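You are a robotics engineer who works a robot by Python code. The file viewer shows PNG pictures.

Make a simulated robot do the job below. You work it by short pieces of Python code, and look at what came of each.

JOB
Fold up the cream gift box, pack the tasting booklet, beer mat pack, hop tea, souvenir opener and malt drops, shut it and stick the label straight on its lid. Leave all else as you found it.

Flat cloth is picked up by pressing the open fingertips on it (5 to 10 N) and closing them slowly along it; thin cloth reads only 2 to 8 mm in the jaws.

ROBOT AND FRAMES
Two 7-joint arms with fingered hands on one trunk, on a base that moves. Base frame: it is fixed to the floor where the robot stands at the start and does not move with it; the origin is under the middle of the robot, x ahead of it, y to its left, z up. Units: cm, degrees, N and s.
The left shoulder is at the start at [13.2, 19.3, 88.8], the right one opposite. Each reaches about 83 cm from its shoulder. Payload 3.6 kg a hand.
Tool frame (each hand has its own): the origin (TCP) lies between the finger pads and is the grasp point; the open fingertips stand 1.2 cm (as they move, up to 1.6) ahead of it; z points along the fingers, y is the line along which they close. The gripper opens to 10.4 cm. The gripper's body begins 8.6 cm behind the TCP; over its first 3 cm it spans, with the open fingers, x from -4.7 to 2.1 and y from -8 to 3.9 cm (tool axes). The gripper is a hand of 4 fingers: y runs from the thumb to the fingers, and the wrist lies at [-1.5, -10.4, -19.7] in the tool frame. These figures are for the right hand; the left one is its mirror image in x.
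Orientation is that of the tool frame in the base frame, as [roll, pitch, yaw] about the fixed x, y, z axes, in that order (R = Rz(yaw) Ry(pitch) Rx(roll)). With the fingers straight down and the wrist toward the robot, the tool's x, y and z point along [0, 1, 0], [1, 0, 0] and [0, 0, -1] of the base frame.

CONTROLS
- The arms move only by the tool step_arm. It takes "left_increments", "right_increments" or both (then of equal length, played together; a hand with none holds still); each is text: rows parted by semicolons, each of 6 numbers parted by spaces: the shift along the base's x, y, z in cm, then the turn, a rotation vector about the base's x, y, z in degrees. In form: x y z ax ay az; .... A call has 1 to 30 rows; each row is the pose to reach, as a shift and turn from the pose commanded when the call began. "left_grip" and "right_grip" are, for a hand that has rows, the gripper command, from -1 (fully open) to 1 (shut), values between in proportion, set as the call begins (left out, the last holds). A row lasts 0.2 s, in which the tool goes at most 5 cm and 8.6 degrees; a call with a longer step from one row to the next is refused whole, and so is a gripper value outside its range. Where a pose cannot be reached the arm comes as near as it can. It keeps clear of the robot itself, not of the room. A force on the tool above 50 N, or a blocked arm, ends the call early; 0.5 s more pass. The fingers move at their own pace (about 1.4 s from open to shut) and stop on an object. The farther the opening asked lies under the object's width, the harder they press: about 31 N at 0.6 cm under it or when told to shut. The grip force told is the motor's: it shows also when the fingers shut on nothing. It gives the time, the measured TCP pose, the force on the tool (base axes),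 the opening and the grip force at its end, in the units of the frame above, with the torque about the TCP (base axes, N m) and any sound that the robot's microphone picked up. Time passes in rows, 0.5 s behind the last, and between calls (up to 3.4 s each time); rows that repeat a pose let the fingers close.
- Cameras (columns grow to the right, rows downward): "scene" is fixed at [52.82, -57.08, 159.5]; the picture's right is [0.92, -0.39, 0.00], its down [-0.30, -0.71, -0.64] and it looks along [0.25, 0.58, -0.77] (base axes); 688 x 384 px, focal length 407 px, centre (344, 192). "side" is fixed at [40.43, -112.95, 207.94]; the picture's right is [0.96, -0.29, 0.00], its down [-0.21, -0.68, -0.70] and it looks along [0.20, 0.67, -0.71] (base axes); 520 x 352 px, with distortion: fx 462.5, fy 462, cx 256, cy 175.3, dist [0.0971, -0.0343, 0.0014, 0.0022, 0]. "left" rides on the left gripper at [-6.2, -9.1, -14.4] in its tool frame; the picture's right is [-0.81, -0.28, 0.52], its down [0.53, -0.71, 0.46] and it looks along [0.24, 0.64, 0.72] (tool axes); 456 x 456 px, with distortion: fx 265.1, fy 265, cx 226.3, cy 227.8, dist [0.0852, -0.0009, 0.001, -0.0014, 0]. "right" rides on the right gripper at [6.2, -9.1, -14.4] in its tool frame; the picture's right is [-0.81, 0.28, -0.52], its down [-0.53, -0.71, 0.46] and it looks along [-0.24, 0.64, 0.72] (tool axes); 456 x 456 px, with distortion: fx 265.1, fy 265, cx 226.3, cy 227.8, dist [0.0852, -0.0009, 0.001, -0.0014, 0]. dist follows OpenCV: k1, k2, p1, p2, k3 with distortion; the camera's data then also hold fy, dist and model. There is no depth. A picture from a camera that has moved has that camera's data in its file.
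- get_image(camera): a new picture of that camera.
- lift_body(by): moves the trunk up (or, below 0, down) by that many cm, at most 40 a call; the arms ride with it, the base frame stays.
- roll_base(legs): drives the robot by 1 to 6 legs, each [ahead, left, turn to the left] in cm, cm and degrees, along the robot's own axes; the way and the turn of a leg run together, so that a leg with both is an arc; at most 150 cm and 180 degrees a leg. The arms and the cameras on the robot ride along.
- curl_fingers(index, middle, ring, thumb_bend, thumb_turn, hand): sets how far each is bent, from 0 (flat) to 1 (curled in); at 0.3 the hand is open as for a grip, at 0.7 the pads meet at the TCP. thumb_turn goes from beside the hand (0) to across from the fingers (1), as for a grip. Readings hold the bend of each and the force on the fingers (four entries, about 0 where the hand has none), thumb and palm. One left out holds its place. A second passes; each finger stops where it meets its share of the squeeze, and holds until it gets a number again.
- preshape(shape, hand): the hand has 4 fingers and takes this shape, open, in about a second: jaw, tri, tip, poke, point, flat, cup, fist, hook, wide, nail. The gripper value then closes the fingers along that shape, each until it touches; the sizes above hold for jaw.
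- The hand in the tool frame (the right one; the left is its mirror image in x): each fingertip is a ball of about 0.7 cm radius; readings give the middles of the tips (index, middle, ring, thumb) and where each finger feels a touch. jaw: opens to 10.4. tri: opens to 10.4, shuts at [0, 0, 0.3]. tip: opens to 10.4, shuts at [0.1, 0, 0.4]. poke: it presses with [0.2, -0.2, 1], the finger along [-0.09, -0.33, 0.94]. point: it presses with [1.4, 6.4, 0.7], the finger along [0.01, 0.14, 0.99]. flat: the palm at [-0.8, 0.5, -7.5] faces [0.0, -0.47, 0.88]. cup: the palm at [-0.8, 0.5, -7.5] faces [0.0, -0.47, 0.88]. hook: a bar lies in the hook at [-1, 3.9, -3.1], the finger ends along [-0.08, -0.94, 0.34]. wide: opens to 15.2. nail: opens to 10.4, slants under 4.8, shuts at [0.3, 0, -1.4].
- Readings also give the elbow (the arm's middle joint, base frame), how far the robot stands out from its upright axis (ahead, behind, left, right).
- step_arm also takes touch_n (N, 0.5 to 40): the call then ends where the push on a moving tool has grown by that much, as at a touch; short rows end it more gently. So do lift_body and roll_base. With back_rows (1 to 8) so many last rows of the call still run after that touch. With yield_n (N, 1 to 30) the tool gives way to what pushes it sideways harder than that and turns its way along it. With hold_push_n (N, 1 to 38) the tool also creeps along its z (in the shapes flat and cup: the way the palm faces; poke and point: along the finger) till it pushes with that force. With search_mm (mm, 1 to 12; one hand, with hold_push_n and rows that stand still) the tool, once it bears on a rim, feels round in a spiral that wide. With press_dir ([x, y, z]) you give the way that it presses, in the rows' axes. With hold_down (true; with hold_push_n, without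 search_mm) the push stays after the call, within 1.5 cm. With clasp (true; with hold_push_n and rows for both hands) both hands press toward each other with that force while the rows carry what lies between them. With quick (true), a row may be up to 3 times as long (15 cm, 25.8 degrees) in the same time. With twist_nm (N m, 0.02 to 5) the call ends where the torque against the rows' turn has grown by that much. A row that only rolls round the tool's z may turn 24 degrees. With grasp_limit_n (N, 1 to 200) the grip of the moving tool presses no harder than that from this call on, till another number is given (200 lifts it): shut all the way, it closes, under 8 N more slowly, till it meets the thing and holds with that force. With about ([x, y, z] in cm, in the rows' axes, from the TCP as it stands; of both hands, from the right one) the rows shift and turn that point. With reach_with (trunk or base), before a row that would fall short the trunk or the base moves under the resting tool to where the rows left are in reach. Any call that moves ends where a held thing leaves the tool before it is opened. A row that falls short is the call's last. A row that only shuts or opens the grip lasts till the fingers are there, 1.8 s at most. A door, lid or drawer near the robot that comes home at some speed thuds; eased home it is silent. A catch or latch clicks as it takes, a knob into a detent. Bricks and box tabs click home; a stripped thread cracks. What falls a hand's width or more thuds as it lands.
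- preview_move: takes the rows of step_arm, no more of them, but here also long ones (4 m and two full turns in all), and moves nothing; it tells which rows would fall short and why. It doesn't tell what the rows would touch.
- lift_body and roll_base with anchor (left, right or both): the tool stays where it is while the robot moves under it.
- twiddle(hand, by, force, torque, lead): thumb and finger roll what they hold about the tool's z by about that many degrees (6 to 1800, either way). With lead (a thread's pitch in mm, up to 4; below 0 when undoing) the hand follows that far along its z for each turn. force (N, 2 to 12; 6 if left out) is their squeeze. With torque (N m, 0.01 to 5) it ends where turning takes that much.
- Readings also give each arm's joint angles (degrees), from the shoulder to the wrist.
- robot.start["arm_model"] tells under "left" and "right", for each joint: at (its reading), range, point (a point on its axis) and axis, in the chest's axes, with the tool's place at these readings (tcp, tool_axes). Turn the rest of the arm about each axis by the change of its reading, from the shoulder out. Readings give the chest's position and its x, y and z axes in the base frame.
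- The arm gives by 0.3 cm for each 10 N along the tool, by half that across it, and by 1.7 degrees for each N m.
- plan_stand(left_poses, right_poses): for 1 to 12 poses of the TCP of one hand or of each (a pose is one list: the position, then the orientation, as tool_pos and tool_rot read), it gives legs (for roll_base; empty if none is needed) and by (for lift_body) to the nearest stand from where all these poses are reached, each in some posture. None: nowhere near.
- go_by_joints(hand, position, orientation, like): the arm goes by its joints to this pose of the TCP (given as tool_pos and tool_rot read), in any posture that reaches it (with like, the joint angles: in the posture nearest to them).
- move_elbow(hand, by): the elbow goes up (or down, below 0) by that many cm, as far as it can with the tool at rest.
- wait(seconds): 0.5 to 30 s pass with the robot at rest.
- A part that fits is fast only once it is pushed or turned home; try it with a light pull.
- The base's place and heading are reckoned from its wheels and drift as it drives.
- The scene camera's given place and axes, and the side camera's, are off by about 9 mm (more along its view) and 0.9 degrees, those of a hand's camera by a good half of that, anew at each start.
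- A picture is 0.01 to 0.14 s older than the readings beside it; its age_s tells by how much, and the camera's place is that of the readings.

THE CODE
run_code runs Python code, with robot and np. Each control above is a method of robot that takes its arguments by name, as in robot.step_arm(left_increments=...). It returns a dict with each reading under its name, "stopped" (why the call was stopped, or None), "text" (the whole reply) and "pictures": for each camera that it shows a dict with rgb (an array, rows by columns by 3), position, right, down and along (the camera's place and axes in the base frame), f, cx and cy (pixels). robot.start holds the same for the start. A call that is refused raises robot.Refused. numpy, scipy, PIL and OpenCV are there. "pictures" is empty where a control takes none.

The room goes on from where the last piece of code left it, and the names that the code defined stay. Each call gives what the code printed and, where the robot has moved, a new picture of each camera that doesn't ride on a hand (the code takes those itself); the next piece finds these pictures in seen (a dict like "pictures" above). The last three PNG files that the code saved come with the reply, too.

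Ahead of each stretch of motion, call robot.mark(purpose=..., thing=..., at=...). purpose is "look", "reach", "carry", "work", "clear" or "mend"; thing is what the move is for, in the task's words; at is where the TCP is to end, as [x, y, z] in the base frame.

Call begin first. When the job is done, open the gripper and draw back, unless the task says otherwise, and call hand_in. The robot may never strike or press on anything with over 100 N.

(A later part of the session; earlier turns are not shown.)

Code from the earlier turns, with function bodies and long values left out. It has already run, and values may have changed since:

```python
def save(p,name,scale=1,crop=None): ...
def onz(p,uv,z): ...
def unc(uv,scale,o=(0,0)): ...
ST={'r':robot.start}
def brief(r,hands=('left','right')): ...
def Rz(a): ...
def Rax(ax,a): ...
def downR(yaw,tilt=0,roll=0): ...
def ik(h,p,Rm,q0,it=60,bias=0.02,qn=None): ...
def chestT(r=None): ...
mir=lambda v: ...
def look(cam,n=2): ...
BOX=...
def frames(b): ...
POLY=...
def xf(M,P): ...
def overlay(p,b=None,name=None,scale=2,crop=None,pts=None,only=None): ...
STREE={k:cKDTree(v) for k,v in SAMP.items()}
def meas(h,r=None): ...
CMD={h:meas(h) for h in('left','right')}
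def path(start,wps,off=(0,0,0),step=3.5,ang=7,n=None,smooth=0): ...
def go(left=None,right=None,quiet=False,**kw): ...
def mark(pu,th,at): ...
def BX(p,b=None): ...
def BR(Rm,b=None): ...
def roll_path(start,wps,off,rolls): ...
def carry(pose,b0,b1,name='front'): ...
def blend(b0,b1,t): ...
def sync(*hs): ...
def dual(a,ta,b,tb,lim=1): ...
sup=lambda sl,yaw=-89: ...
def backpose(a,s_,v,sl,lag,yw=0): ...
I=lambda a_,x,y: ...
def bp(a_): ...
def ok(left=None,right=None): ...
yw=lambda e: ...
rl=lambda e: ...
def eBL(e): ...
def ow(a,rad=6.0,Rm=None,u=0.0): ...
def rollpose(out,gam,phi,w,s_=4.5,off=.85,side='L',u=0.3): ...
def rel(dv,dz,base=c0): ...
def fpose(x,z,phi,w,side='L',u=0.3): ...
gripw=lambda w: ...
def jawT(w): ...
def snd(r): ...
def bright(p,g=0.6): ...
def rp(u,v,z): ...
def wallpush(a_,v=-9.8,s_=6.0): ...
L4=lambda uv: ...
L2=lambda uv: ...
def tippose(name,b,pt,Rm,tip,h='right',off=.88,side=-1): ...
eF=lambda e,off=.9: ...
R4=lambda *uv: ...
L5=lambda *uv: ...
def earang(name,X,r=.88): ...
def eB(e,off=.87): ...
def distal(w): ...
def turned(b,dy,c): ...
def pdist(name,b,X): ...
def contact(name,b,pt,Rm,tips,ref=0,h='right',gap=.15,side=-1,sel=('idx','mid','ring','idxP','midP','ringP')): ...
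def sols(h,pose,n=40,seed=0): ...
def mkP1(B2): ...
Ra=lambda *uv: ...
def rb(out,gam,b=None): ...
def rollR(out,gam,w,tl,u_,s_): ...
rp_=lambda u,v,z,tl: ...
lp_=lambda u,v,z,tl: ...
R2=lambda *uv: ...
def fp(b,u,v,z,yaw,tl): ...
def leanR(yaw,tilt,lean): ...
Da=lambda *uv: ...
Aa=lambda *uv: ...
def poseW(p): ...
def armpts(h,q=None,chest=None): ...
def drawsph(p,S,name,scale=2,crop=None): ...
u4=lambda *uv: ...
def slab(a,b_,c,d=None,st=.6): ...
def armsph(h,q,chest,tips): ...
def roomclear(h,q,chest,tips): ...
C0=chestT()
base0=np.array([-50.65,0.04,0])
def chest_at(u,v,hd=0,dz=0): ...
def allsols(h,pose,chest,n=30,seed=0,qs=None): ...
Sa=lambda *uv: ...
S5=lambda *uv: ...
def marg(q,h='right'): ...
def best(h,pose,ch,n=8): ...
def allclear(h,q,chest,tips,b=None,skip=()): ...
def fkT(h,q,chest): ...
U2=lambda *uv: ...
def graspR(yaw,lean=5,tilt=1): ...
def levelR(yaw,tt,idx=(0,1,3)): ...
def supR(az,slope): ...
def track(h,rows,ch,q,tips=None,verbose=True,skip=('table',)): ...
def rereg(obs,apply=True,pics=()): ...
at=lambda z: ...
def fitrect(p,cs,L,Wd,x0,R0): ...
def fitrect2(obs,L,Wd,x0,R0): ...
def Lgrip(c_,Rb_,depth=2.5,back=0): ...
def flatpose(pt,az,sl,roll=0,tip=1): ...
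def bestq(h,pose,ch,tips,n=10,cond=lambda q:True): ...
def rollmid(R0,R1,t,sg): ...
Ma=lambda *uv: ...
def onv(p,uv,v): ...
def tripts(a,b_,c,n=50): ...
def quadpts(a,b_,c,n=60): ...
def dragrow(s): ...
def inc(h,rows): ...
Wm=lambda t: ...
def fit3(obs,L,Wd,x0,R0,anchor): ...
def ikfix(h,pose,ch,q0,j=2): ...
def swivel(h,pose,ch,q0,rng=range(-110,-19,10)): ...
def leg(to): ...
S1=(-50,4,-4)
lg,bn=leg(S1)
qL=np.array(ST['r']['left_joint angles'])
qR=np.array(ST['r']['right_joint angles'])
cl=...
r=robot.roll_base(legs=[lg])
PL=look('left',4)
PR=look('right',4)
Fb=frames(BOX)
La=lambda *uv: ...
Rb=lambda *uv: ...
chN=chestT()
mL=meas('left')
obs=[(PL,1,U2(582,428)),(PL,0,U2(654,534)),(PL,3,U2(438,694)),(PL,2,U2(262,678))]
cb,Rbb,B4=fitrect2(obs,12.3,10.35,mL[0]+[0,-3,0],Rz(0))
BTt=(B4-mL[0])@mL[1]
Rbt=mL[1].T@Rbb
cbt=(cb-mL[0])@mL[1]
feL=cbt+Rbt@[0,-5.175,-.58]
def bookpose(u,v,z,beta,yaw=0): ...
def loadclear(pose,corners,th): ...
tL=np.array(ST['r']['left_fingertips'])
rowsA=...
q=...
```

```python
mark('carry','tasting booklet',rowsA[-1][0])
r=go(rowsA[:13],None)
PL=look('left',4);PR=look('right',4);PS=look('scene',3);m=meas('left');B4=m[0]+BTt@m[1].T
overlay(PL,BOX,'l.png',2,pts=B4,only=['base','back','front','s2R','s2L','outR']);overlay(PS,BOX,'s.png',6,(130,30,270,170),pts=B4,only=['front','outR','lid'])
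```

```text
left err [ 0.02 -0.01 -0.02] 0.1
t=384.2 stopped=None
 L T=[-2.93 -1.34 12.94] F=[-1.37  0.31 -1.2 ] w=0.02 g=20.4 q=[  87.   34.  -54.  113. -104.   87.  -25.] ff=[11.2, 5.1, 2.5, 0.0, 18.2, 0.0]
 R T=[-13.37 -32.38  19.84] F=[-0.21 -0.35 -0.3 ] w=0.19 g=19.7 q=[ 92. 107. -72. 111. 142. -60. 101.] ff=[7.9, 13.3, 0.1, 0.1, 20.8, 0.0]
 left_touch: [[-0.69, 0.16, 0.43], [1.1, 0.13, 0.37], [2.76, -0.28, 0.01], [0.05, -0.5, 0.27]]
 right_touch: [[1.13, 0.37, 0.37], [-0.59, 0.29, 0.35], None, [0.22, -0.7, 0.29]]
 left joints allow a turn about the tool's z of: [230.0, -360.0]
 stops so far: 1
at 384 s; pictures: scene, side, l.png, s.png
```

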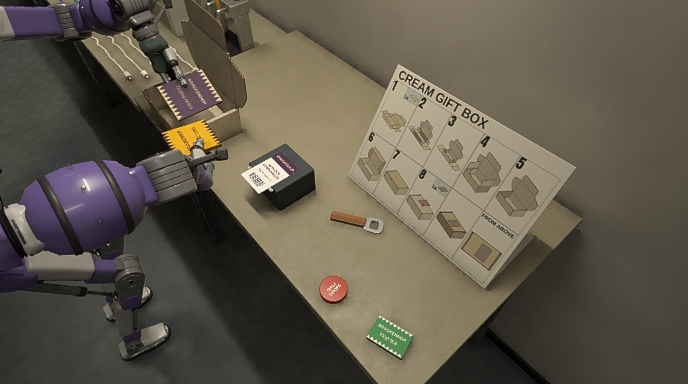

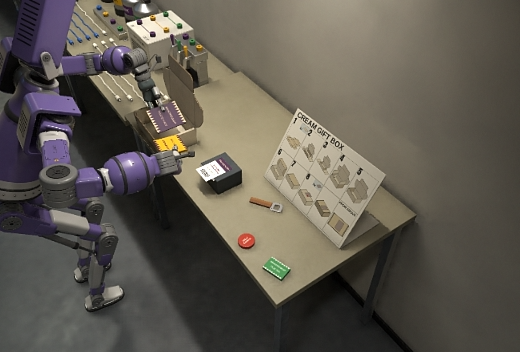

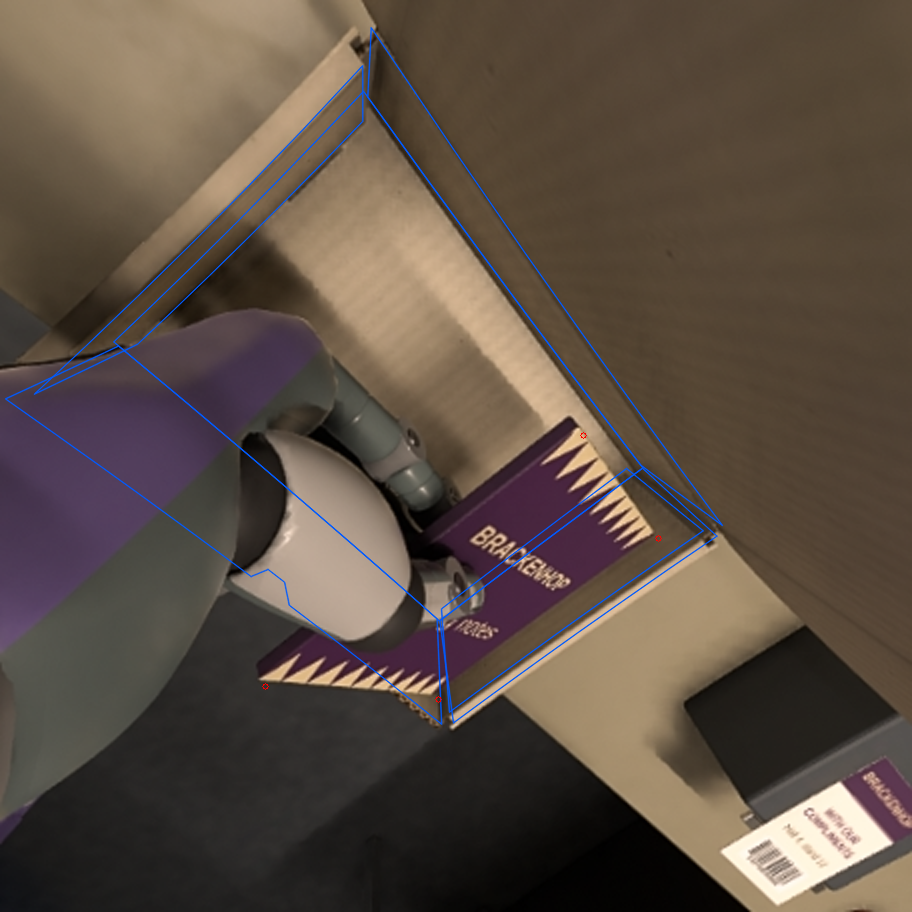

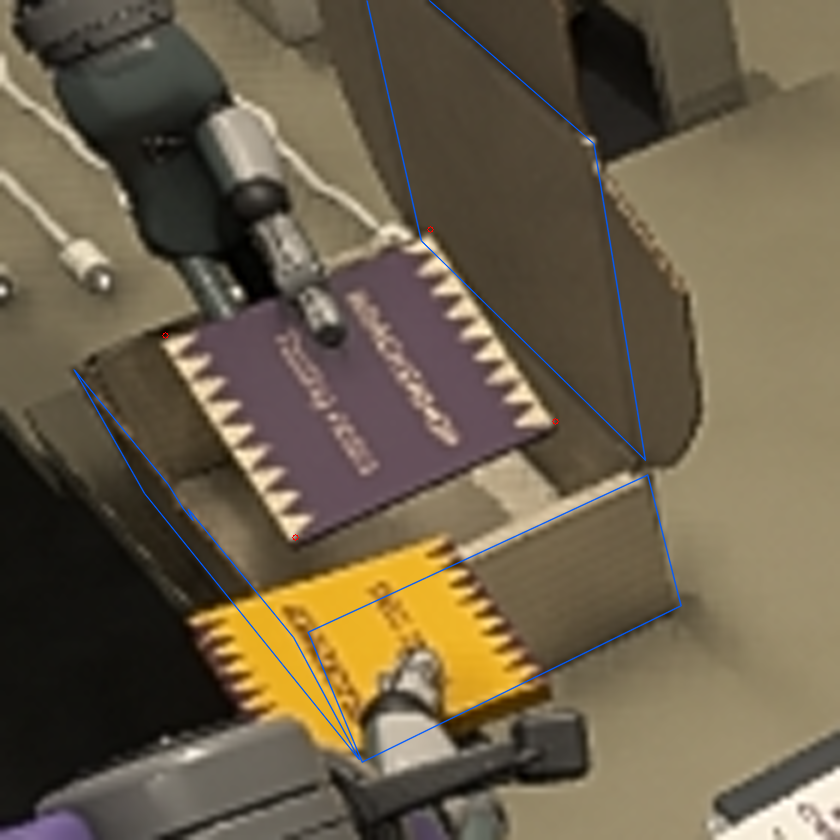

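```python
down_=rowsA[13:]+[bookpose(.2,-9.5,.3,26),bookpose(.2,-9.5,-.1,25.5)]
def tipy(w):return np.array([.25,w/2+.6,.4])
def relpose(vf,zf,beta,w,u=.3):
    Rm=BR(Rax([1,0,0],beta))@Rbt.T;return BX([u,vf,zf])-Rm@tipy(w),Rm
f0=xf(Bi:=np.linalg.inv(frames(BOX)['base']),down_[-1][0]+down_[-1][1]@tipy(0))[0];print(f0)
key=[(f0[1],f0[2],25.5,0),(f0[1]+.1,f0[2]-.2,30,1),(f0[1]+.5,f0[2]-.45,36,2.5),(-.9,2.05,42,4),(-.2,1.75,48,4.5),(.6,1.5,53,4.5),(1.5,1.4,57,4.5),(2.4,1.4,60,4.5),(3.0,1.6,62,4.5)]
rel=[relpose(*k,u=f0[0]) for k in key[1:]]
q=np.array(ST['r']['left_joint angles'])
for i,p in enumerate(down_+rel):
    tt=tL if i<len(down_) else mir(jawT(key[i-len(down_)+1][3]+.01)) if False else tL
    q,e=ik('left',chN[1].T@(p[0]-chN[0]),chN[1].T@p[1],q);w=0 if i<len(down_) else key[i-len(down_)+1][3]
    print(xf(Bi,p[0])[0].round(1),q.round(0),round(e,1),allclear('left',q,chN,jawT(max(w,.3)))[:3])
print(ok(down_+rel,None))
```

```text
[ 0.29 -2.18  2.39]
[ 0.4 -1.8 10.4] [  85.   33.  -55.  112. -107.   84.  -27.] 0.0 [(1.9, 'tuck', 'cam'), (2.8, 'lid', 'cam'), (4.0, 's1L', 'palm')]
[ 0.5 -2.   7.5] [  81.   33.  -57.  110. -110.   80.  -29.] 0.0 [(1.6, 'lid', 'cam'), (1.6, 'tuck', 'cam'), (2.8, 's1L', 'palm')]
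[ 0.5 -2.1  4.6] [  78.   34.  -58.  108. -112.   75.  -32.] 0.0 [(1.3, 'lid', 'cam'), (1.4, 'base', 'midP'), (1.6, 'table', 'midP')]
[ 0.5 -2.1  3.6] [  76.   34.  -58.  107. -112.   73.  -34.] 0.0 [(0.3, 'base', 'midP'), (0.5, 'table', 'midP'), (1.2, 'lid', 'cam')]
[ 0.5 -2.   3.1] [  75.   34.  -58.  107. -112.   72.  -34.] 0.0 [(-0.3, 'base', 'midP'), (0.1, 'table', 'midP'), (1.2, 'lid', 'cam')]
[ 0.4 -2.2  3.4] [  78.   32.  -59.  107. -114.   77.  -31.] 0.0 [(0.1, 'base', 'midP'), (0.4, 'table', 'midP'), (1.3, 'lid', 'cam')]
[ 0.3 -2.3  3.7] [  82.   30.  -62.  107. -116.   83.  -27.] 0.0 [(0.5, 'base', 'midP'), (0.8, 'table', 'midP'), (1.5, 'lid', 'cam')]
[ 0.2 -2.2  4.4] [  86.   27.  -64.  107. -116.   90.  -24.] 0.0 [(1.2, 'base', 'mid'), (1.4, 'table', 'mid'), (1.7, 'lid', 'cam')]
[ 0.2 -1.9  4.1] [  88.   25.  -66.  105. -117.   95.  -22.] 0.0 [(0.9, 'base', 'mid'), (1.1, 'table', 'mid'), (1.8, 'lid', 'cam')]
[ 0.2 -1.3  3.7] [  90.   23.  -68.  104. -118.   99.  -22.] 0.0 [(0.7, 'base', 'mid'), (0.9, 'table', 'mid'), (1.7, 'lid', 'cam')]
[ 0.2 -0.5  3.5] [  92.   22.  -70.  103. -118.  102.  -21.] 0.0 [(0.6, 'base', 'mid'), (0.8, 'table', 'mid'), (1.7, 'lid', 'cam')]
[0.2 0.3 3.3] [  92.   22.  -71.  103. -118.  104.  -21.] 0.0 [(0.6, 'base', 'mid'), (0.8, 'table', 'mid'), (1.7, 'lid', 'cam')]
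[0.2 0.8 3.5] [  93.   22.  -71.  102. -118.  106.  -21.] 0.0 [(0.8, 'base', 'mid'), (1.0, 'table', 'mid'), (1.7, 'lid', 'cam')]
True
at 384 s; pictures: scene, side
```

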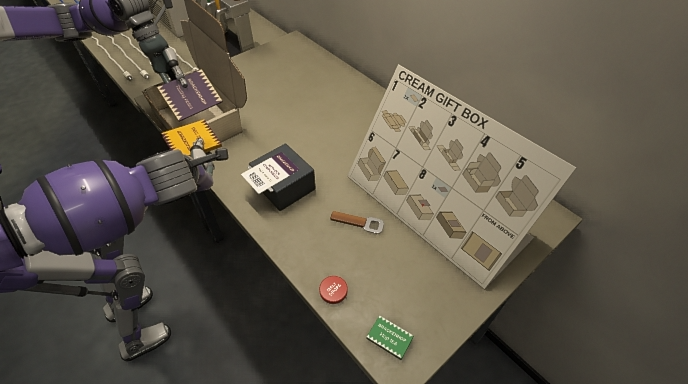

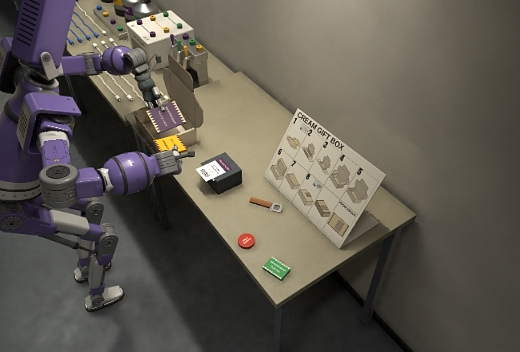

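```python
down_=path(CMD['left'],[bookpose(.2,-9.3,4,32),bookpose(.2,-9.5,1.0,32)],step=2.8,smooth=1)+[bookpose(.2,-9.5,.2,32),bookpose(.2,-9.5,-.1,32)]
f0=xf(Bi,down_[-1][0]+down_[-1][1]@tipy(0))[0];print(f0)
key=[(f0[1]+.1,f0[2]-.15,35,1),(f0[1]+.5,f0[2]-.45,40,2.5),(-1.1,2.35,45,4),(-.3,1.9,50,4.5),(.6,1.55,54,4.5),(1.5,1.4,57,4.5),(2.4,1.45,60,4.5),(3.0,1.7,61,4.5)]
rel=[relpose(*k,u=f0[0]) for k in key]
q=np.array(ST['r']['left_joint angles']);cl=[]
for p,w in zip(down_+rel,[.3]*len(down_)+[k[3] for k in key]):
    q,e=ik('left',chN[1].T@(p[0]-chN[0]),chN[1].T@p[1],q);cl.append(allclear('left',q,chN,jawT(w))[0])
print(cl)
r=go(down_,None)
if not r['stopped']:
    mark('clear','tasting booklet',rel[-1][0])
    r=go(rel,None,left_grip=gripw(4.5));snd(r)
PL=look('left',4);overlay(PL,BOX,'l.png',2,only=['base','back','s2R','s2L'])
```

```text
[ 0.29 -2.51  3.21]
[(2.0, 'tuck', 'cam'), (1.7, 'lid', 'cam'), (1.4, 'lid', 'cam'), (1.4, 'base', 'midP'), (1.1, 'base', 'midP'), (1.4, 'base', 'midP'), (1.6, 'lid', 'cam'), (1.5, 'base', 'mid'), (1.1, 'base', 'mid'), (0.7, 'base', 'mid'), (0.6, 'base', 'mid'), (0.6, 'base', 'mid'), (0.9, 'base', 'mid')]
   left err [ 0.02  0.12 -0.07] 0.3
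t=385.5 stopped=None
 L T=[-2.5  -2.59  3.88] F=[ 0.09  0.29 -0.1 ] w=0.05 g=20.2 q=[  80.   32.  -60.  107. -114.   79.  -30.] ff=[11.0, 5.5, 2.0, 0.1, 18.6, 0.0]
 R T=[-13.38 -32.39  19.85] F=[-0.12  0.98 -0.2 ] w=0.09 g=20.1 q=[ 92. 107. -72. 111. 142. -60. 101.] ff=[7.2, 13.0, 0.0, 0.1, 19.8, 0.0]
 left_touch: [[-0.71, 0.22, 0.45], [0.94, -0.04, 0.35], [2.71, -0.17, 0.05], [0.05, -0.45, 0.23]]
 right_touch: [[1.12, 0.3, 0.39], [-0.58, 0.32, 0.45], None, [0.22, -0.67, 0.35]]
 left joints allow a turn about the tool's z of: [220.0, -360.0]
 stops so far: 1
   left err [-0.2   0.   -0.09] 0.1
t=387.6 stopped=None
 L T=[-2.92  0.58  3.52] F=[-0.13  0.25 -0.2 ] w=4.44 g=0.1 q=[  96.   23.  -75.  103. -115.  102.  -19.] ff=[0.0, 0.0, 0.0, 0.1, 0.0, 0.0]
 R T=[-13.37 -32.39  19.83] F=[0.76 0.08 0.  ] w=0.09 g=20.2 q=[ 92. 107. -72. 111. 142. -60. 101.] ff=[7.2, 13.0, 0.1, 0.0, 19.9, 0.1]
 right_touch: [[1.09, 0.28, 0.32], [-0.57, 0.23, 0.39], None, [0.18, -0.73, 0.3]]
 left joints allow a turn about the tool's z of: [230.0, -220.0]
 stops so far: 1
[]
at 388 s; pictures: scene, side, l.png
```

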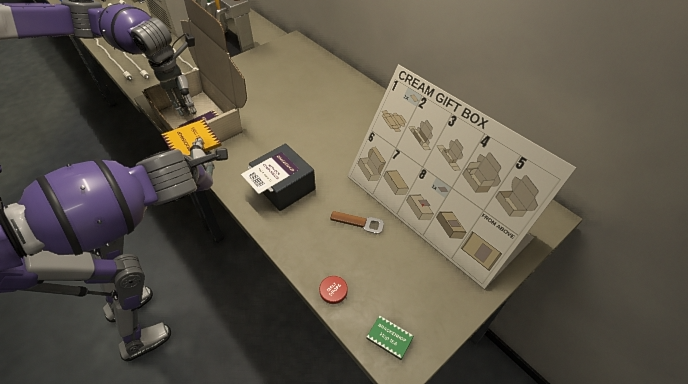

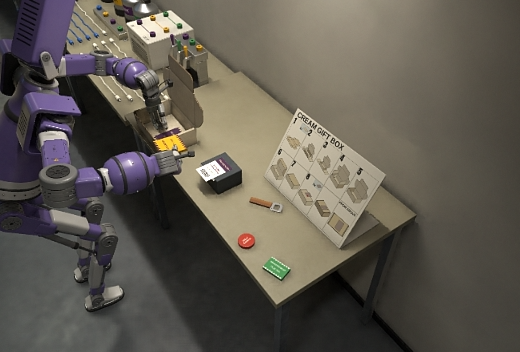

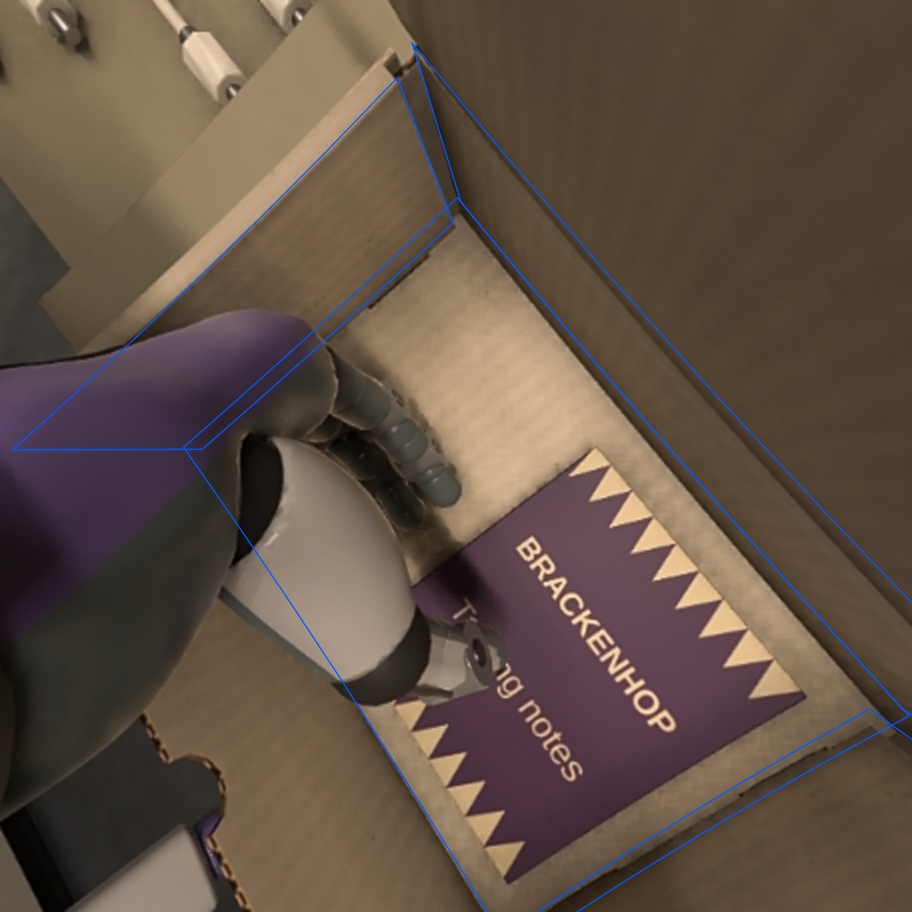

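```python
print([xf(Bi,onz(PL,U2(*a),.58))[0].round(1).tolist() for a in((592,448),(806,696),(508,885))])
PR=look('right',4);mR=meas('right');save(PR,'r.png',2)
obs=[(PR,0,U2(334,490)),(PR,1,U2(328,627)),(PR,2,U2(531,717))]
cm,Rmm,M4=fit3(obs,9.05,9.05,mR[0]+[0,3,.5],Rz(-2),mR[0]+mR[1]@[.2,-.7,.3]);MTt=(M4-mR[0])@mR[1];Rmt=mR[1].T@Rmm;cmt=(cm-mR[0])@mR[1];print(MTt.round(2),cmt)
def matpose(u,vfar,z,beta,yaw):
    """mats sloping down to the left by beta about the box's u axis; centre at u, lowest corner at (vfar,z)"""
    Rb=Rax([1,0,0],-beta)@Rz(yaw);Rm=Rb@Rmt.T
    C=np.vstack([MTt,MTt-Rmt[:,2]*.85])@Rm.T;c=cmt@Rm.T
    p=np.array([u-c[0],vfar-C[4:,1].max(),z-C[:,2].min()]);return BX(p),BR(Rm)
tR=np.array(ST['r']['right_fingertips'])
for yw_ in(0,8,16,24):
    for be in(33,50):
        p=matpose(1.8,9.7,0,33,yw_)
        if be==50:
            Rm=BR(Rax([1,0,0],-be)@Rz(yw_)@Rmt.T);p=(p[0]+[0,-3.5,-.8],Rm)
        s=swivel('right',p,chN,[69,31,-45,104,69,-87,141])
        print(yw_,be,xf(Bi,p[0])[0].round(1),s,allclear('right',s[1],chN,tR)[:2] if s else '')
```

```text
[[6.0, 0.7, 0.6], [6.1, -9.9, 0.6], [-6.5, -9.9, 0.6]]
res [ 0.  -0.   0.1  0.1 -0.1 -0.  -0.1]
[[ 4.32 -0.32 -0.24]
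 [ 0.86 -1.02  8.1 ]
 [-7.46 -1.58  4.6 ]
 [-4.01 -0.88 -3.74]] [-1.57 -0.95  2.18]
0 33 [2.5 3.7 4. ] (13, array([  60.,   14.,  -40.,  115.,   28., -102.,  152.])) [(1.5, 'base', 'midP'), (1.7, 'table', 'midP')]
0 50 [2.5 0.2 3.2] (8, array([  77.,   22.,  -60.,  113.,   34., -106.,  164.])) [(1.6, 'base', 'mid'), (1.8, 'table', 'mid')]
8 33 [2.8 3.3 4.3] (17, array([ 73.,  23., -50., 110.,  47., -95., 155.])) [(2.3, 'base', 'midP'), (2.5, 'table', 'midP')]
8 50 [ 2.9 -0.2  3.5] (10, array([  82.,   23.,  -60.,  108.,   44., -105.,  158.])) [(2.2, 'base', 'mid'), (2.5, 'table', 'mid')]
16 33 [3.2 3.1 4.5] (20, array([ 84.,  28., -60., 104.,  61., -88., 152.])) [(0.3, 'lid', 'cam'), (0.5, 'tuck', 'cam')]
16 50 [ 3.3 -0.4  3.7] (17, array([ 93.,  26., -70., 102.,  59., -98., 155.])) [(0.2, 'lid', 'cam'), (0.2, 'tuck', 'cam')]
24 33 [3.5 2.9 4.6] (28, array([ 94.,  29., -70.,  97.,  75., -82., 144.])) [(-1.9, 'lid', 'cam'), (-1.5, 'tuck', 'cam')]
24 50 [ 3.6 -0.6  3.8] (23, array([103.,  26., -80.,  95.,  73., -92., 149.])) [(-2.1, 'lid', 'cam'), (-1.8, 'tuck', 'cam')]
at 388 s; pictures: r.png
```

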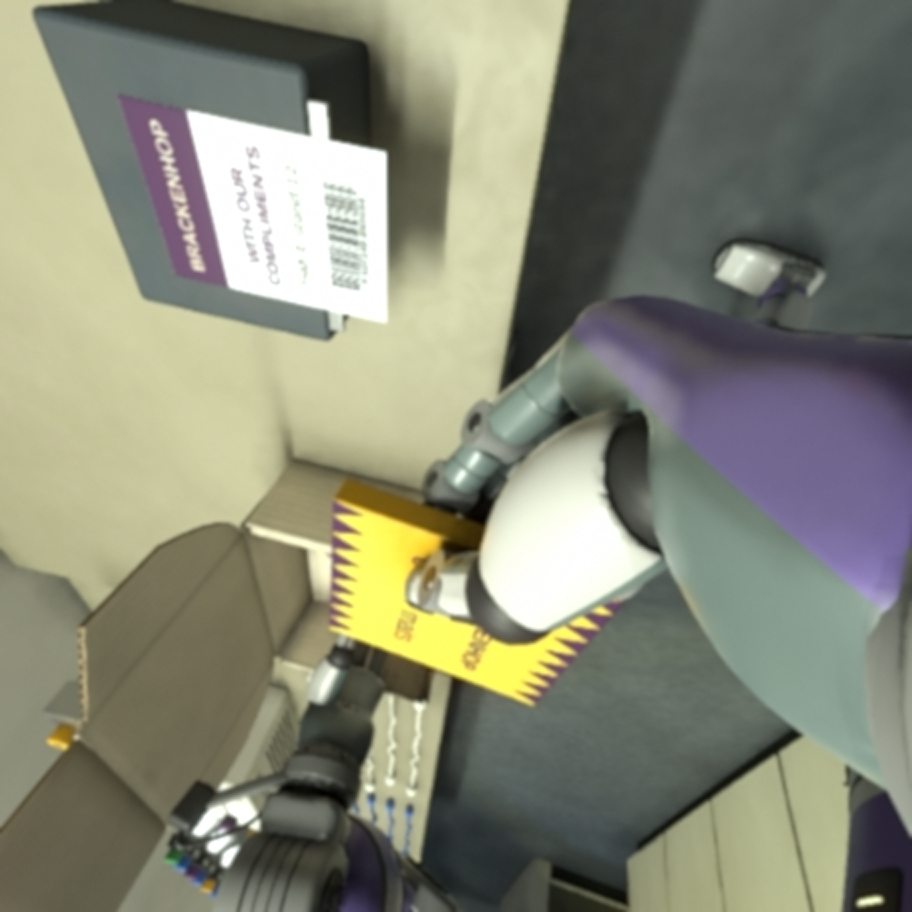

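```python
obs=[(PR,0,U2(334,499)),(PR,1,U2(329,631)),(PR,2,U2(532,705))]
cm,Rmm,M4=fit3(obs,9.05,9.05,mR[0]+[0,3,.5],Rz(-2),mR[0]+mR[1]@[.2,-.7,.3]);MTt=(M4-mR[0])@mR[1];Rmt=mR[1].T@Rmm;cmt=(cm-mR[0])@mR[1];print(MTt.round(2),cmt)
sync();bS=leg(S1)[1];print(bS)
pL0=CMD['left'];parkL=(np.array([bS[0],bS[1],0])+Rz(bS[2])@[28,38,34],downR(-68,10))
rowsL=path(pL0,[(pL0[0]+[-.3,0,3],None),(pL0[0]+[-2,2,12],None),(np.array([-10,14,22]),downR(50,-15)),(np.array([-16,30,30]),downR(-20,0)),parkL],step=4.2,ang=8.4,smooth=1)
YM=3
rin=path(CMD['right'],[matpose(-6,-8,18,15,0),matpose(.5,6.5,12,30,YM),matpose(1.5,9.3,9.3,33,YM)],step=2.9,smooth=2)
rowsR=[CMD['right']]*(len(rowsL)-len(rin))+rin;print(len(rowsL),len(rin))
qL=track('left',rowsL,chN,np.array(ST['r']['left_joint angles']),jawT(4.5),False)
q=np.array(ST['r']['left_joint angles']);cl=[]
for p in rowsL:
    q,e=ik('left',chN[1].T@(p[0]-chN[0]),chN[1].T@p[1],q);cl.append(allclear('left',q,chN,jawT(4.5))[0][0])
print(cl)
q=np.array(ST['r']['right_joint angles'])
for p in rin:
    q,e=ik('right',chN[1].T@(p[0]-chN[0]),chN[1].T@p[1],q);print(p[0].round(1),q.round(0),round(e,1),allclear('right',q,chN,tR)[:2],loadclear(p,MTt,.85)[:1])
qR=q;dual(rowsL,jawT(4.5),rowsR,tR);print(ok(rowsL,rowsR))
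```

```text
res [-0.   0.2 -0.4 -0.3  0.4  0.2  0.3]
[[ 4.17 -0.58 -0.19]
 [ 0.79 -1.11  8.19]
 [-7.61 -1.05  4.81]
 [-4.22 -0.52 -3.57]] [-1.72 -0.81  2.31]
[-50.47   4.27  -4.08]
22 14
   12 [-13.9  24.3  27.2] [ 137.   76.  -68.  144.  -86.  100. -104.] IK 0.4 [(19.3, 'flapL', 'idx'), (20.7, 'tuck', 'idxP')]
   18 [-17.9  35.   32. ] [ 170.  102.  -87.  131.  -62.   95. -172.] IK 3.2 [(28.8, 'flapL', 'midP'), (29.9, 'tuck', 'midP')]
   19 [-18.5  36.7  32.7] [ 170.  101.  -84.  129.  -59.   98. -172.] IK 6.2 [(30.4, 'flapL', 'midP'), (31.1, 'tuck', 'midP')]
   20 [-19.2  38.5  33.3] [ 170.  100.  -81.  127.  -55.  102. -172.] IK 9.1 [(32.2, 'flapL', 'midP'), (32.6, 'tuck', 'midP')]
   21 [-19.8  40.2  34. ] [ 170.   99.  -78.  123.  -50.  106. -172.] IK 11.9 [(34.3, 'flapL', 'ring'), (34.5, 'tuck', 'midP')]
[2.7, 3.8, 5.3, 7.3, 8.3, 10.1, 12.0, 13.2, 14.2, 15.3, 16.5, 17.9, 19.3, 20.9, 22.6, 24.2, 25.8, 27.5, 28.8, 30.4, 32.2, 34.3]
[-12.6 -29.7  19.9] [ 91. 106. -69. 116. 138. -57. 108.] 0.0 [(11.1, 'label', 'idxP'), (13.2, 'disp', 'idxP')] [(14.9, 'flapR')]
[-11.9 -27.   19.9] [ 90. 104. -66. 121. 132. -55. 115.] 0.0 [(11.1, 'label', 'idxP'), (12.8, 'disp', 'idxP')] [(13.6, 'flapR')]
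[-11.1 -24.4  20. ] [ 89. 101. -62. 124. 125. -54. 123.] 0.0 [(11.6, 'label', 'idxP'), (12.7, 'disp', 'idxP')] [(12.1, 'outR')]
[-10.4 -21.7  20. ] [ 89.  97. -59. 127. 118. -55. 132.] 0.0 [(12.4, 'label', 'idxP'), (13.2, 'disp', 'idxP')] [(11.1, 'outR')]
[ -9.6 -19.   20. ] [ 89.  91. -56. 130. 111. -57. 141.] 0.0 [(12.4, 'outR', 'mid'), (12.4, 's1R', 'mid')] [(10.5, 's1R')]
[ -8.8 -16.4  19.9] [ 90.  85. -55. 131. 104. -61. 150.] 0.0 [(11.1, 'outR', 'mid'), (11.1, 's1R', 'mid')] [(10.3, 'front')]
[ -7.9 -13.8  19.6] [ 92.  78. -55. 132.  97. -65. 157.] 0.0 [(9.8, 'outR', 'midP'), (9.8, 's1R', 'midP')] [(9.7, 'front')]
[ -6.8 -11.4  19. ] [ 94.  70. -56. 132.  91. -70. 163.] 0.0 [(8.5, 'outR', 'midP'), (8.5, 's1R', 'midP')] [(8.9, 'front')]
[-5.6 -8.9 18.4] [ 96.  63. -58. 130.  86. -74. 168.] 0.0 [(7.5, 'outR', 'midP'), (7.5, 's1R', 'midP')] [(8.0, 'front')]
[-4.5 -6.5 17.7] [ 98.  56. -60. 128.  82. -78. 172.] 0.0 [(7.0, 's1R', 'midP'), (7.0, 's2R', 'midP')] [(7.0, 'lid')]
[-3.4 -4.1 17. ] [ 89.  44. -49. 126.  74. -91. 172.] 0.0 [(7.2, 's1R', 'midP'), (7.2, 's2R', 'midP')] [(5.8, 'lid')]
[-2.3 -1.7 16.1] [ 86.  35. -47. 122.  68. -99. 171.] 0.0 [(6.7, 'lid', 'idx'), (6.7, 'tuck', 'cam')] [(4.7, 'lid')]
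[-1.3  0.6 15. ] [  88.   30.  -50.  119.   64. -100.  172.] 0.0 [(5.5, 'tuck', 'cam'), (5.7, 'lid', 'idx')] [(3.7, 'lid')]
[-0.5  2.8 13.6] [  87.   25.  -52.  115.   59. -102.  172.] 0.0 [(4.5, 'tuck', 'cam'), (4.8, 'lid', 'idx')] [(2.5, 's1L')]
left hand would fall short: row 19, 20, 21, 22 (row 19: joint 1, 7 at its end (1 is at the shoulder); short by 1.9 cm and 8.0 degrees; another posture of the arm reaches the last pose; with reach_with the robot looks for a place from which the rows are in reach)
left fingertips at the last pose, as now bent (base frame): [[21.8, 73.6, 114.6], [23.1, 74.6, 114.6], [24.4, 75.8, 115.0], [18.5, 78.6, 113.6]]
right fingertips at the last pose, as now bent (base frame): [[50.9, 46.0, 93.2], [49.2, 46.
False
at 388 s; pictures: scene, side
```

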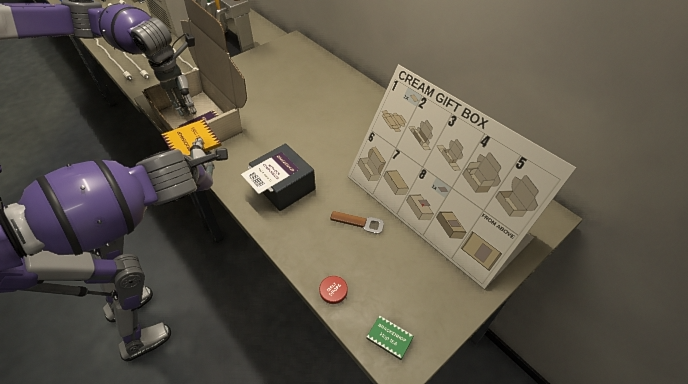

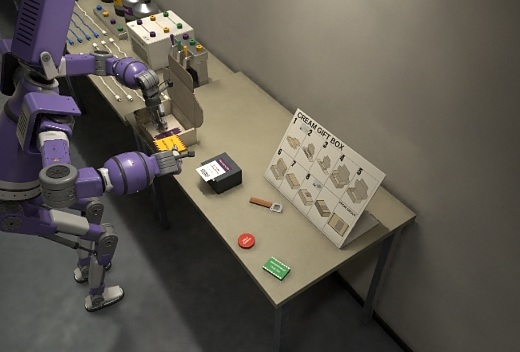

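```python
parkL=(np.array([bS[0],bS[1],0])+Rz(bS[2])@[33,30,24],supR(-80,35))
rowsL=path(pL0,[(pL0[0]+[-.3,0,3],None),(pL0[0]+[-2,2,12],None),(np.array([-9,14,20]),supR(-85,45)),parkL],step=3.3,ang=8.4,smooth=1)
rowsR=[CMD['right']]*3+rin;n=max(len(rowsL),len(rowsR));rowsL+=[rowsL[-1]]*(n-len(rowsL));print(n)
qL=track('left',rowsL,chN,np.array(ST['r']['left_joint angles']),jawT(4.5),False)
dual(rowsL,jawT(4.5),rowsR,tR)
dn=path(rin[-1],[matpose(1.8,9.9,4,33,YM),matpose(1.8,10.1,0,33,YM)],step=2.8)
if ok(rowsL,rowsR+dn):
    mark('carry','beer mat pack',dn[-1][0])
    r=go(rowsL,rowsR)
    PR=look('right',4);PL=look('left',3);PS=look('scene',3);m=meas('right');M4=m[0]+MTt@m[1].T
    overlay(PR,BOX,'r.png',2,pts=M4,only=['base','back','front','s2R','s2L','outL']);overlay(PL,BOX,'l.png',2,pts=M4,only=['base','back','front','s2R','s2L','outL'])
```

```text
17
   16 [-15.4  31.8  24. ] [ 85. 110. -40. 129. -57.  84. -51.]  [(23.4, 'table2', 'idx'), (25.0, 'outL', 'idx')]
   left err [0.19 0.06 0.23] 0.2
   right err [ 0.18  0.02 -0.02] 0.4
t=391.4 stopped=None
 L T=[-15.23  31.9   24.23] F=[-0.25 -0.13 -0.1 ] w=4.44 g=0.0 q=[119. 102. -66. 129. -62.  95. -44.] ff=[0.0, 0.1, 0.1, 0.0, 0.0, 0.1]
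 R T=[-0.32  2.79 13.55] F=[ 0.79 -0.14 -0.8 ] w=0.18 g=20.4 q=[ 89.  26. -54. 115.  61. -99. 172.] ff=[7.3, 12.8, 0.0, 0.0, 19.9, 0.0]
 right_touch: [[0.9, 0.28, 0.27], [-0.6, 0.3, 0.42], None, [0.07, -0.67, 0.31]]
 left joints allow a turn about the tool's z of: [110.0, -290.0]
 right joints allow a turn about the tool's z of: [10.0, -360.0]
 stops so far: 1
at 391 s; pictures: scene, side, r.png, l.png
```

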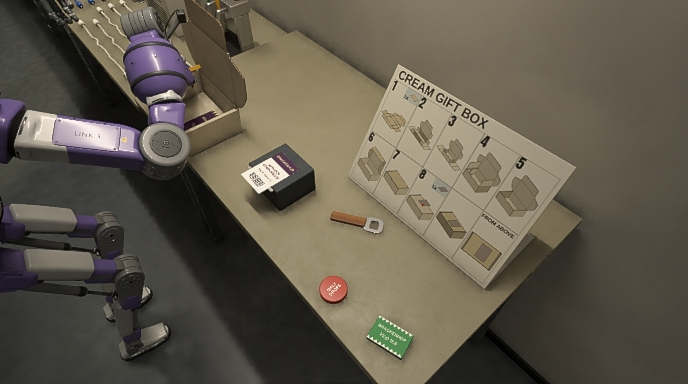

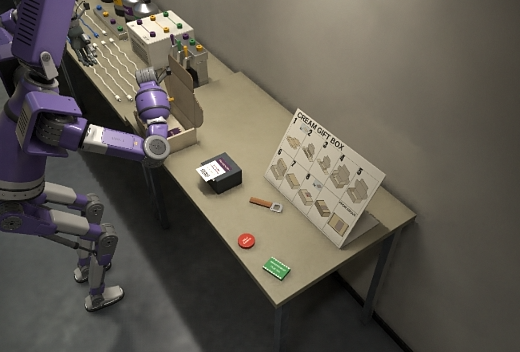

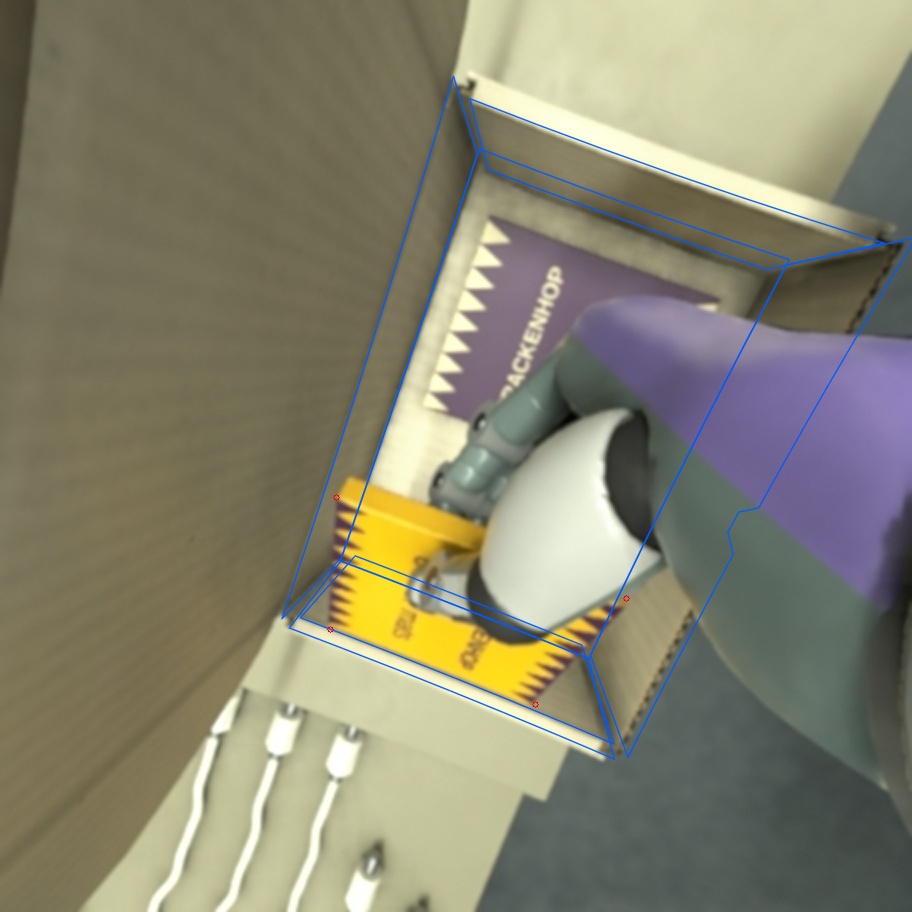

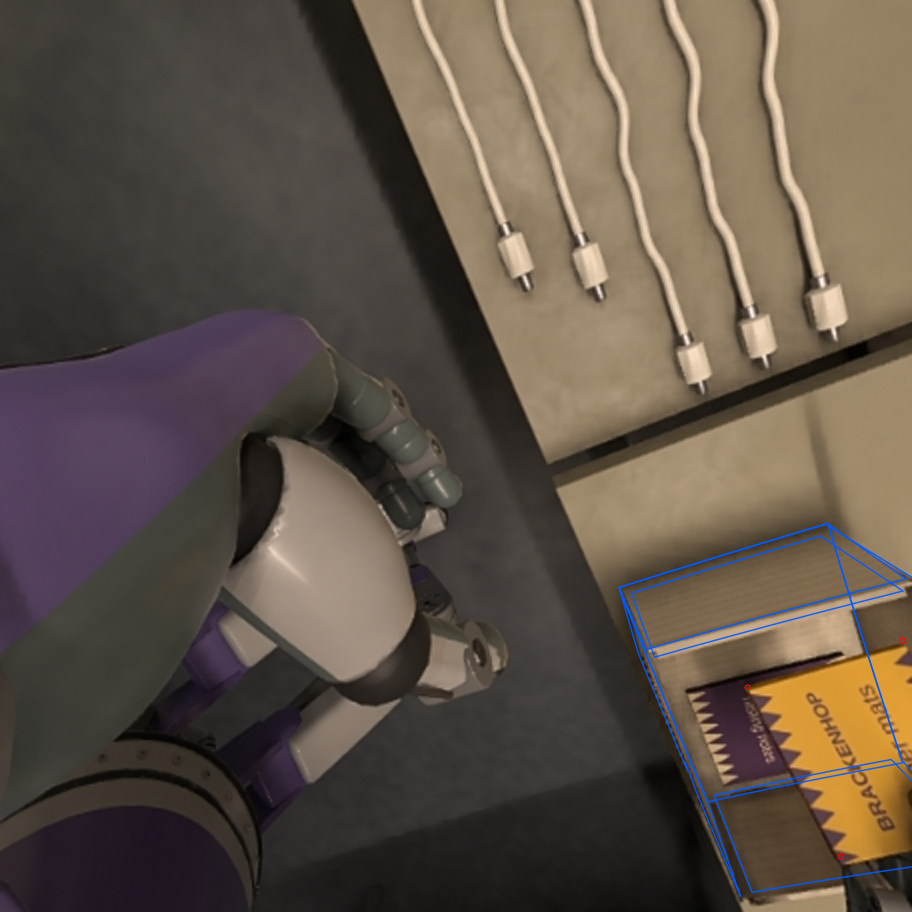

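```python
print([xf(Bi,onz(PR,U2(*a),.58))[0].round(1).tolist() for a in((490,216),(424,404),(720,300))])
dn=path(CMD['right'],[matpose(1.8,9.9,4,33,2),matpose(1.8,10.1,.9,33,2)],step=2.8)+[matpose(1.8,10.1,.2,33,2),matpose(1.8,10.1,-.05,33,2)]
tipR=lambda w:np.array([.2,w/2+.6,.4])
f0=xf(Bi,dn[-1][0]+dn[-1][1]@tipR(.3))[0];print(f0)
def relR(vf,zf,beta,w):
    Rm=BR(Rax([1,0,0],-beta)@Rz(2)@Rmt.T);return BX([f0[0],vf,zf])-Rm@tipR(w),Rm
key=[(f0[1]-.1,f0[2]-.15,36,1.3),(f0[1]-.5,f0[2]-.4,40,2.7),(f0[1]-1.3,2.5,44,4),(1.5,2.2,47,4.5),(.6,2.0,49,4.5),(-.4,1.95,50,4.5),(-1.3,2.0,50,4.5),(-1.9,2.3,50,4.5)]
rel=[relR(*k) for k in key]
q=np.array(ST['r']['right_joint angles']);cl=[]
for p,w in zip(dn+rel,[.3]*len(dn)+[k[3] for k in key]):
    tt=tR.copy();tt[:2,1]=w/2+.6;tt[3,1]=-w/2-.9
    q,e=ik('right',chN[1].T@(p[0]-chN[0]),chN[1].T@p[1],q);print(q.round(0),round(e,1),allclear('right',q,chN,tt,skip=('table',))[:3])
good=ok(None,dn+rel)
```

```text
[[6.4, -9.3, 0.6], [6.4, 1.0, 0.6], [-5.9, -9.2, 0.6]]
[2.94 3.74 3.4 ]
[ 86.  25. -55. 115.  57. -98. 172.] 0.0 [(4.3, 'tuck', 'cam'), (4.5, 'lid', 'idx'), (5.2, 'back', 'idx')]
[ 84.  26. -57. 114.  54. -96. 172.] 0.0 [(4.2, 'tuck', 'cam'), (4.3, 'back', 'idx'), (4.3, 'lid', 'idx')]
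[ 82.  26. -58. 113.  52. -93. 171.] 0.0 [(4.0, 'tuck', 'cam'), (4.1, 'back', 'idx'), (4.1, 'front', 'palm')]
[ 80.  26. -59. 112.  50. -91. 170.] 0.0 [(2.9, 'base', 'midP'), (3.7, 'front', 'palm'), (3.8, 'lid', 'cam')]
[ 79.  26. -60. 111.  49. -90. 170.] 0.0 [(2.2, 'base', 'midP'), (3.6, 'front', 'palm'), (3.8, 'lid', 'cam')]
[ 79.  26. -60. 111.  49. -90. 170.] 0.0 [(1.9, 'base', 'midP'), (3.5, 'front', 'palm'), (3.8, 'lid', 'cam')]
[ 81.  24. -61. 111.  48. -93. 171.] 0.0 [(2.1, 'base', 'midP'), (3.6, 'front', 'palm'), (3.8, 'lid', 'cam')]
[ 83.  22. -63. 110.  47. -97. 172.] 0.0 [(2.1, 'base', 'mid'), (3.7, 'front', 'palm'), (3.9, 'back', 'idx')]
[  85.   21.  -65.  109.   46. -100.  172.] 0.0 [(1.6, 'base', 'mid'), (3.8, 'back', 'idx'), (3.8, 'front', 'palm')]
[  86.   20.  -66.  108.   46. -102.  172.] 0.0 [(1.3, 'base', 'mid'), (3.8, 'back', 'idx'), (3.8, 'front', 'palm')]
[  86.   21.  -67.  108.   46. -103.  172.] 0.0 [(1.1, 'base', 'mid'), (3.8, 'back', 'idx'), (3.8, 'front', 'palm')]
[  86.   22.  -67.  109.   46. -104.  171.] 0.0 [(1.0, 'base', 'mid'), (3.8, 'back', 'idx'), (3.8, 'front', 'palm')]
[  86.   23.  -66.  110.   46. -104.  170.] 0.0 [(1.1, 'base', 'mid'), (3.8, 'back', 'idx'), (3.8, 'front', 'palm')]
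[  86.   24.  -66.  110.   47. -104.  170.] 0.0 [(1.4, 'base', 'mid'), (3.4, 's1R', 'palm'), (3.4, 's2R', 'palm')]
at 391 s; pictures: scene, side
```

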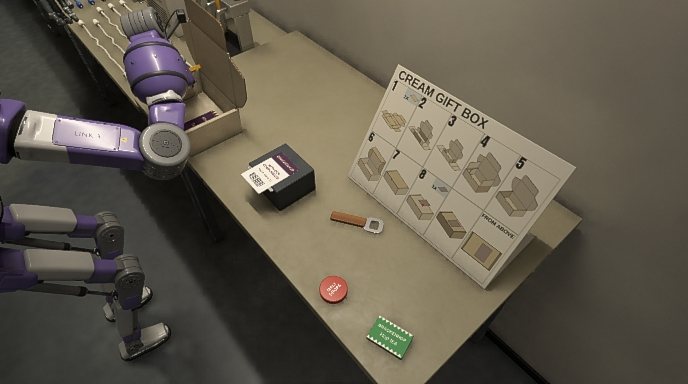

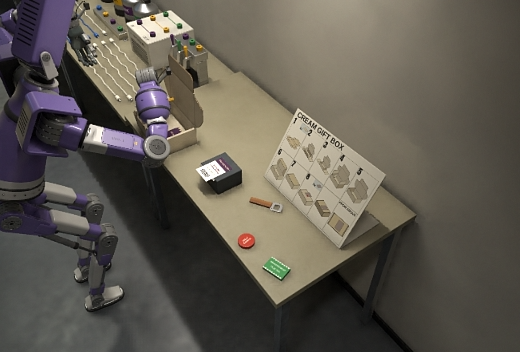

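```python
sh=BR(np.eye(3))@[0,.2,0]
dn=[(p+sh,Rm) for p,Rm in dn];rel=[(p+sh,Rm) for p,Rm in rel]
r=go(None,dn)
if not r['stopped']:
    mark('clear','beer mat pack',rel[-1][0])
    r=go(None,rel,right_grip=gripw(4.5));snd(r)
PR=look('right',4);PL=look('left',3)
overlay(PR,BOX,'r.png',2,only=['back','front','s2R','s2L']);save(PL,'l.png',4,(280,230,456,456))
```

```text
right err [-0.06 -0.06  0.07] 0.2
t=392.8 stopped=None
 L T=[-15.24  31.91  24.23] F=[ 1.03 -0.73  0.3 ] w=4.44 g=0.0 q=[119. 102. -66. 129. -62.  95. -44.]
 R T=[-0.27  3.76  4.26] F=[-0.15 -0.16  0.6 ] w=0.18 g=20.4 q=[ 77.  25. -57. 111.  47. -92. 168.] ff=[7.6, 12.5, 0.0, 0.0, 20.3, 0.1]
 right_touch: [[0.78, 0.3, 0.31], [-0.6, 0.31, 0.38], None, [0.12, -0.65, 0.39]]
 right joints allow a turn about the tool's z of: [30.0, -130.0]
 stops so far: 1
   right err [-0.07  0.04  0.02] 0.3
t=394.9 stopped=None
 L T=[-15.22  31.93  24.23] F=[-0.46  0.56 -0.4 ] w=4.44 g=0.1 q=[119. 102. -66. 129. -62.  95. -44.] ff=[0.1, 0.0, 0.1, 0.1, 0.0, 0.1]
 R T=[-0.37  0.13  4.27] F=[ 0.41 -0.02  0.  ] w=4.61 g=0.0 q=[  83.   23.  -62.  110.   44. -106.  168.] ff=[0.0, 0.0, 0.1, 0.0, 0.1, 0.0]
 right joints allow a turn about the tool's z of: [10.0, -360.0]
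 stops so far: 1
[]
at 395 s; pictures: scene, side, r.png, l.png
```

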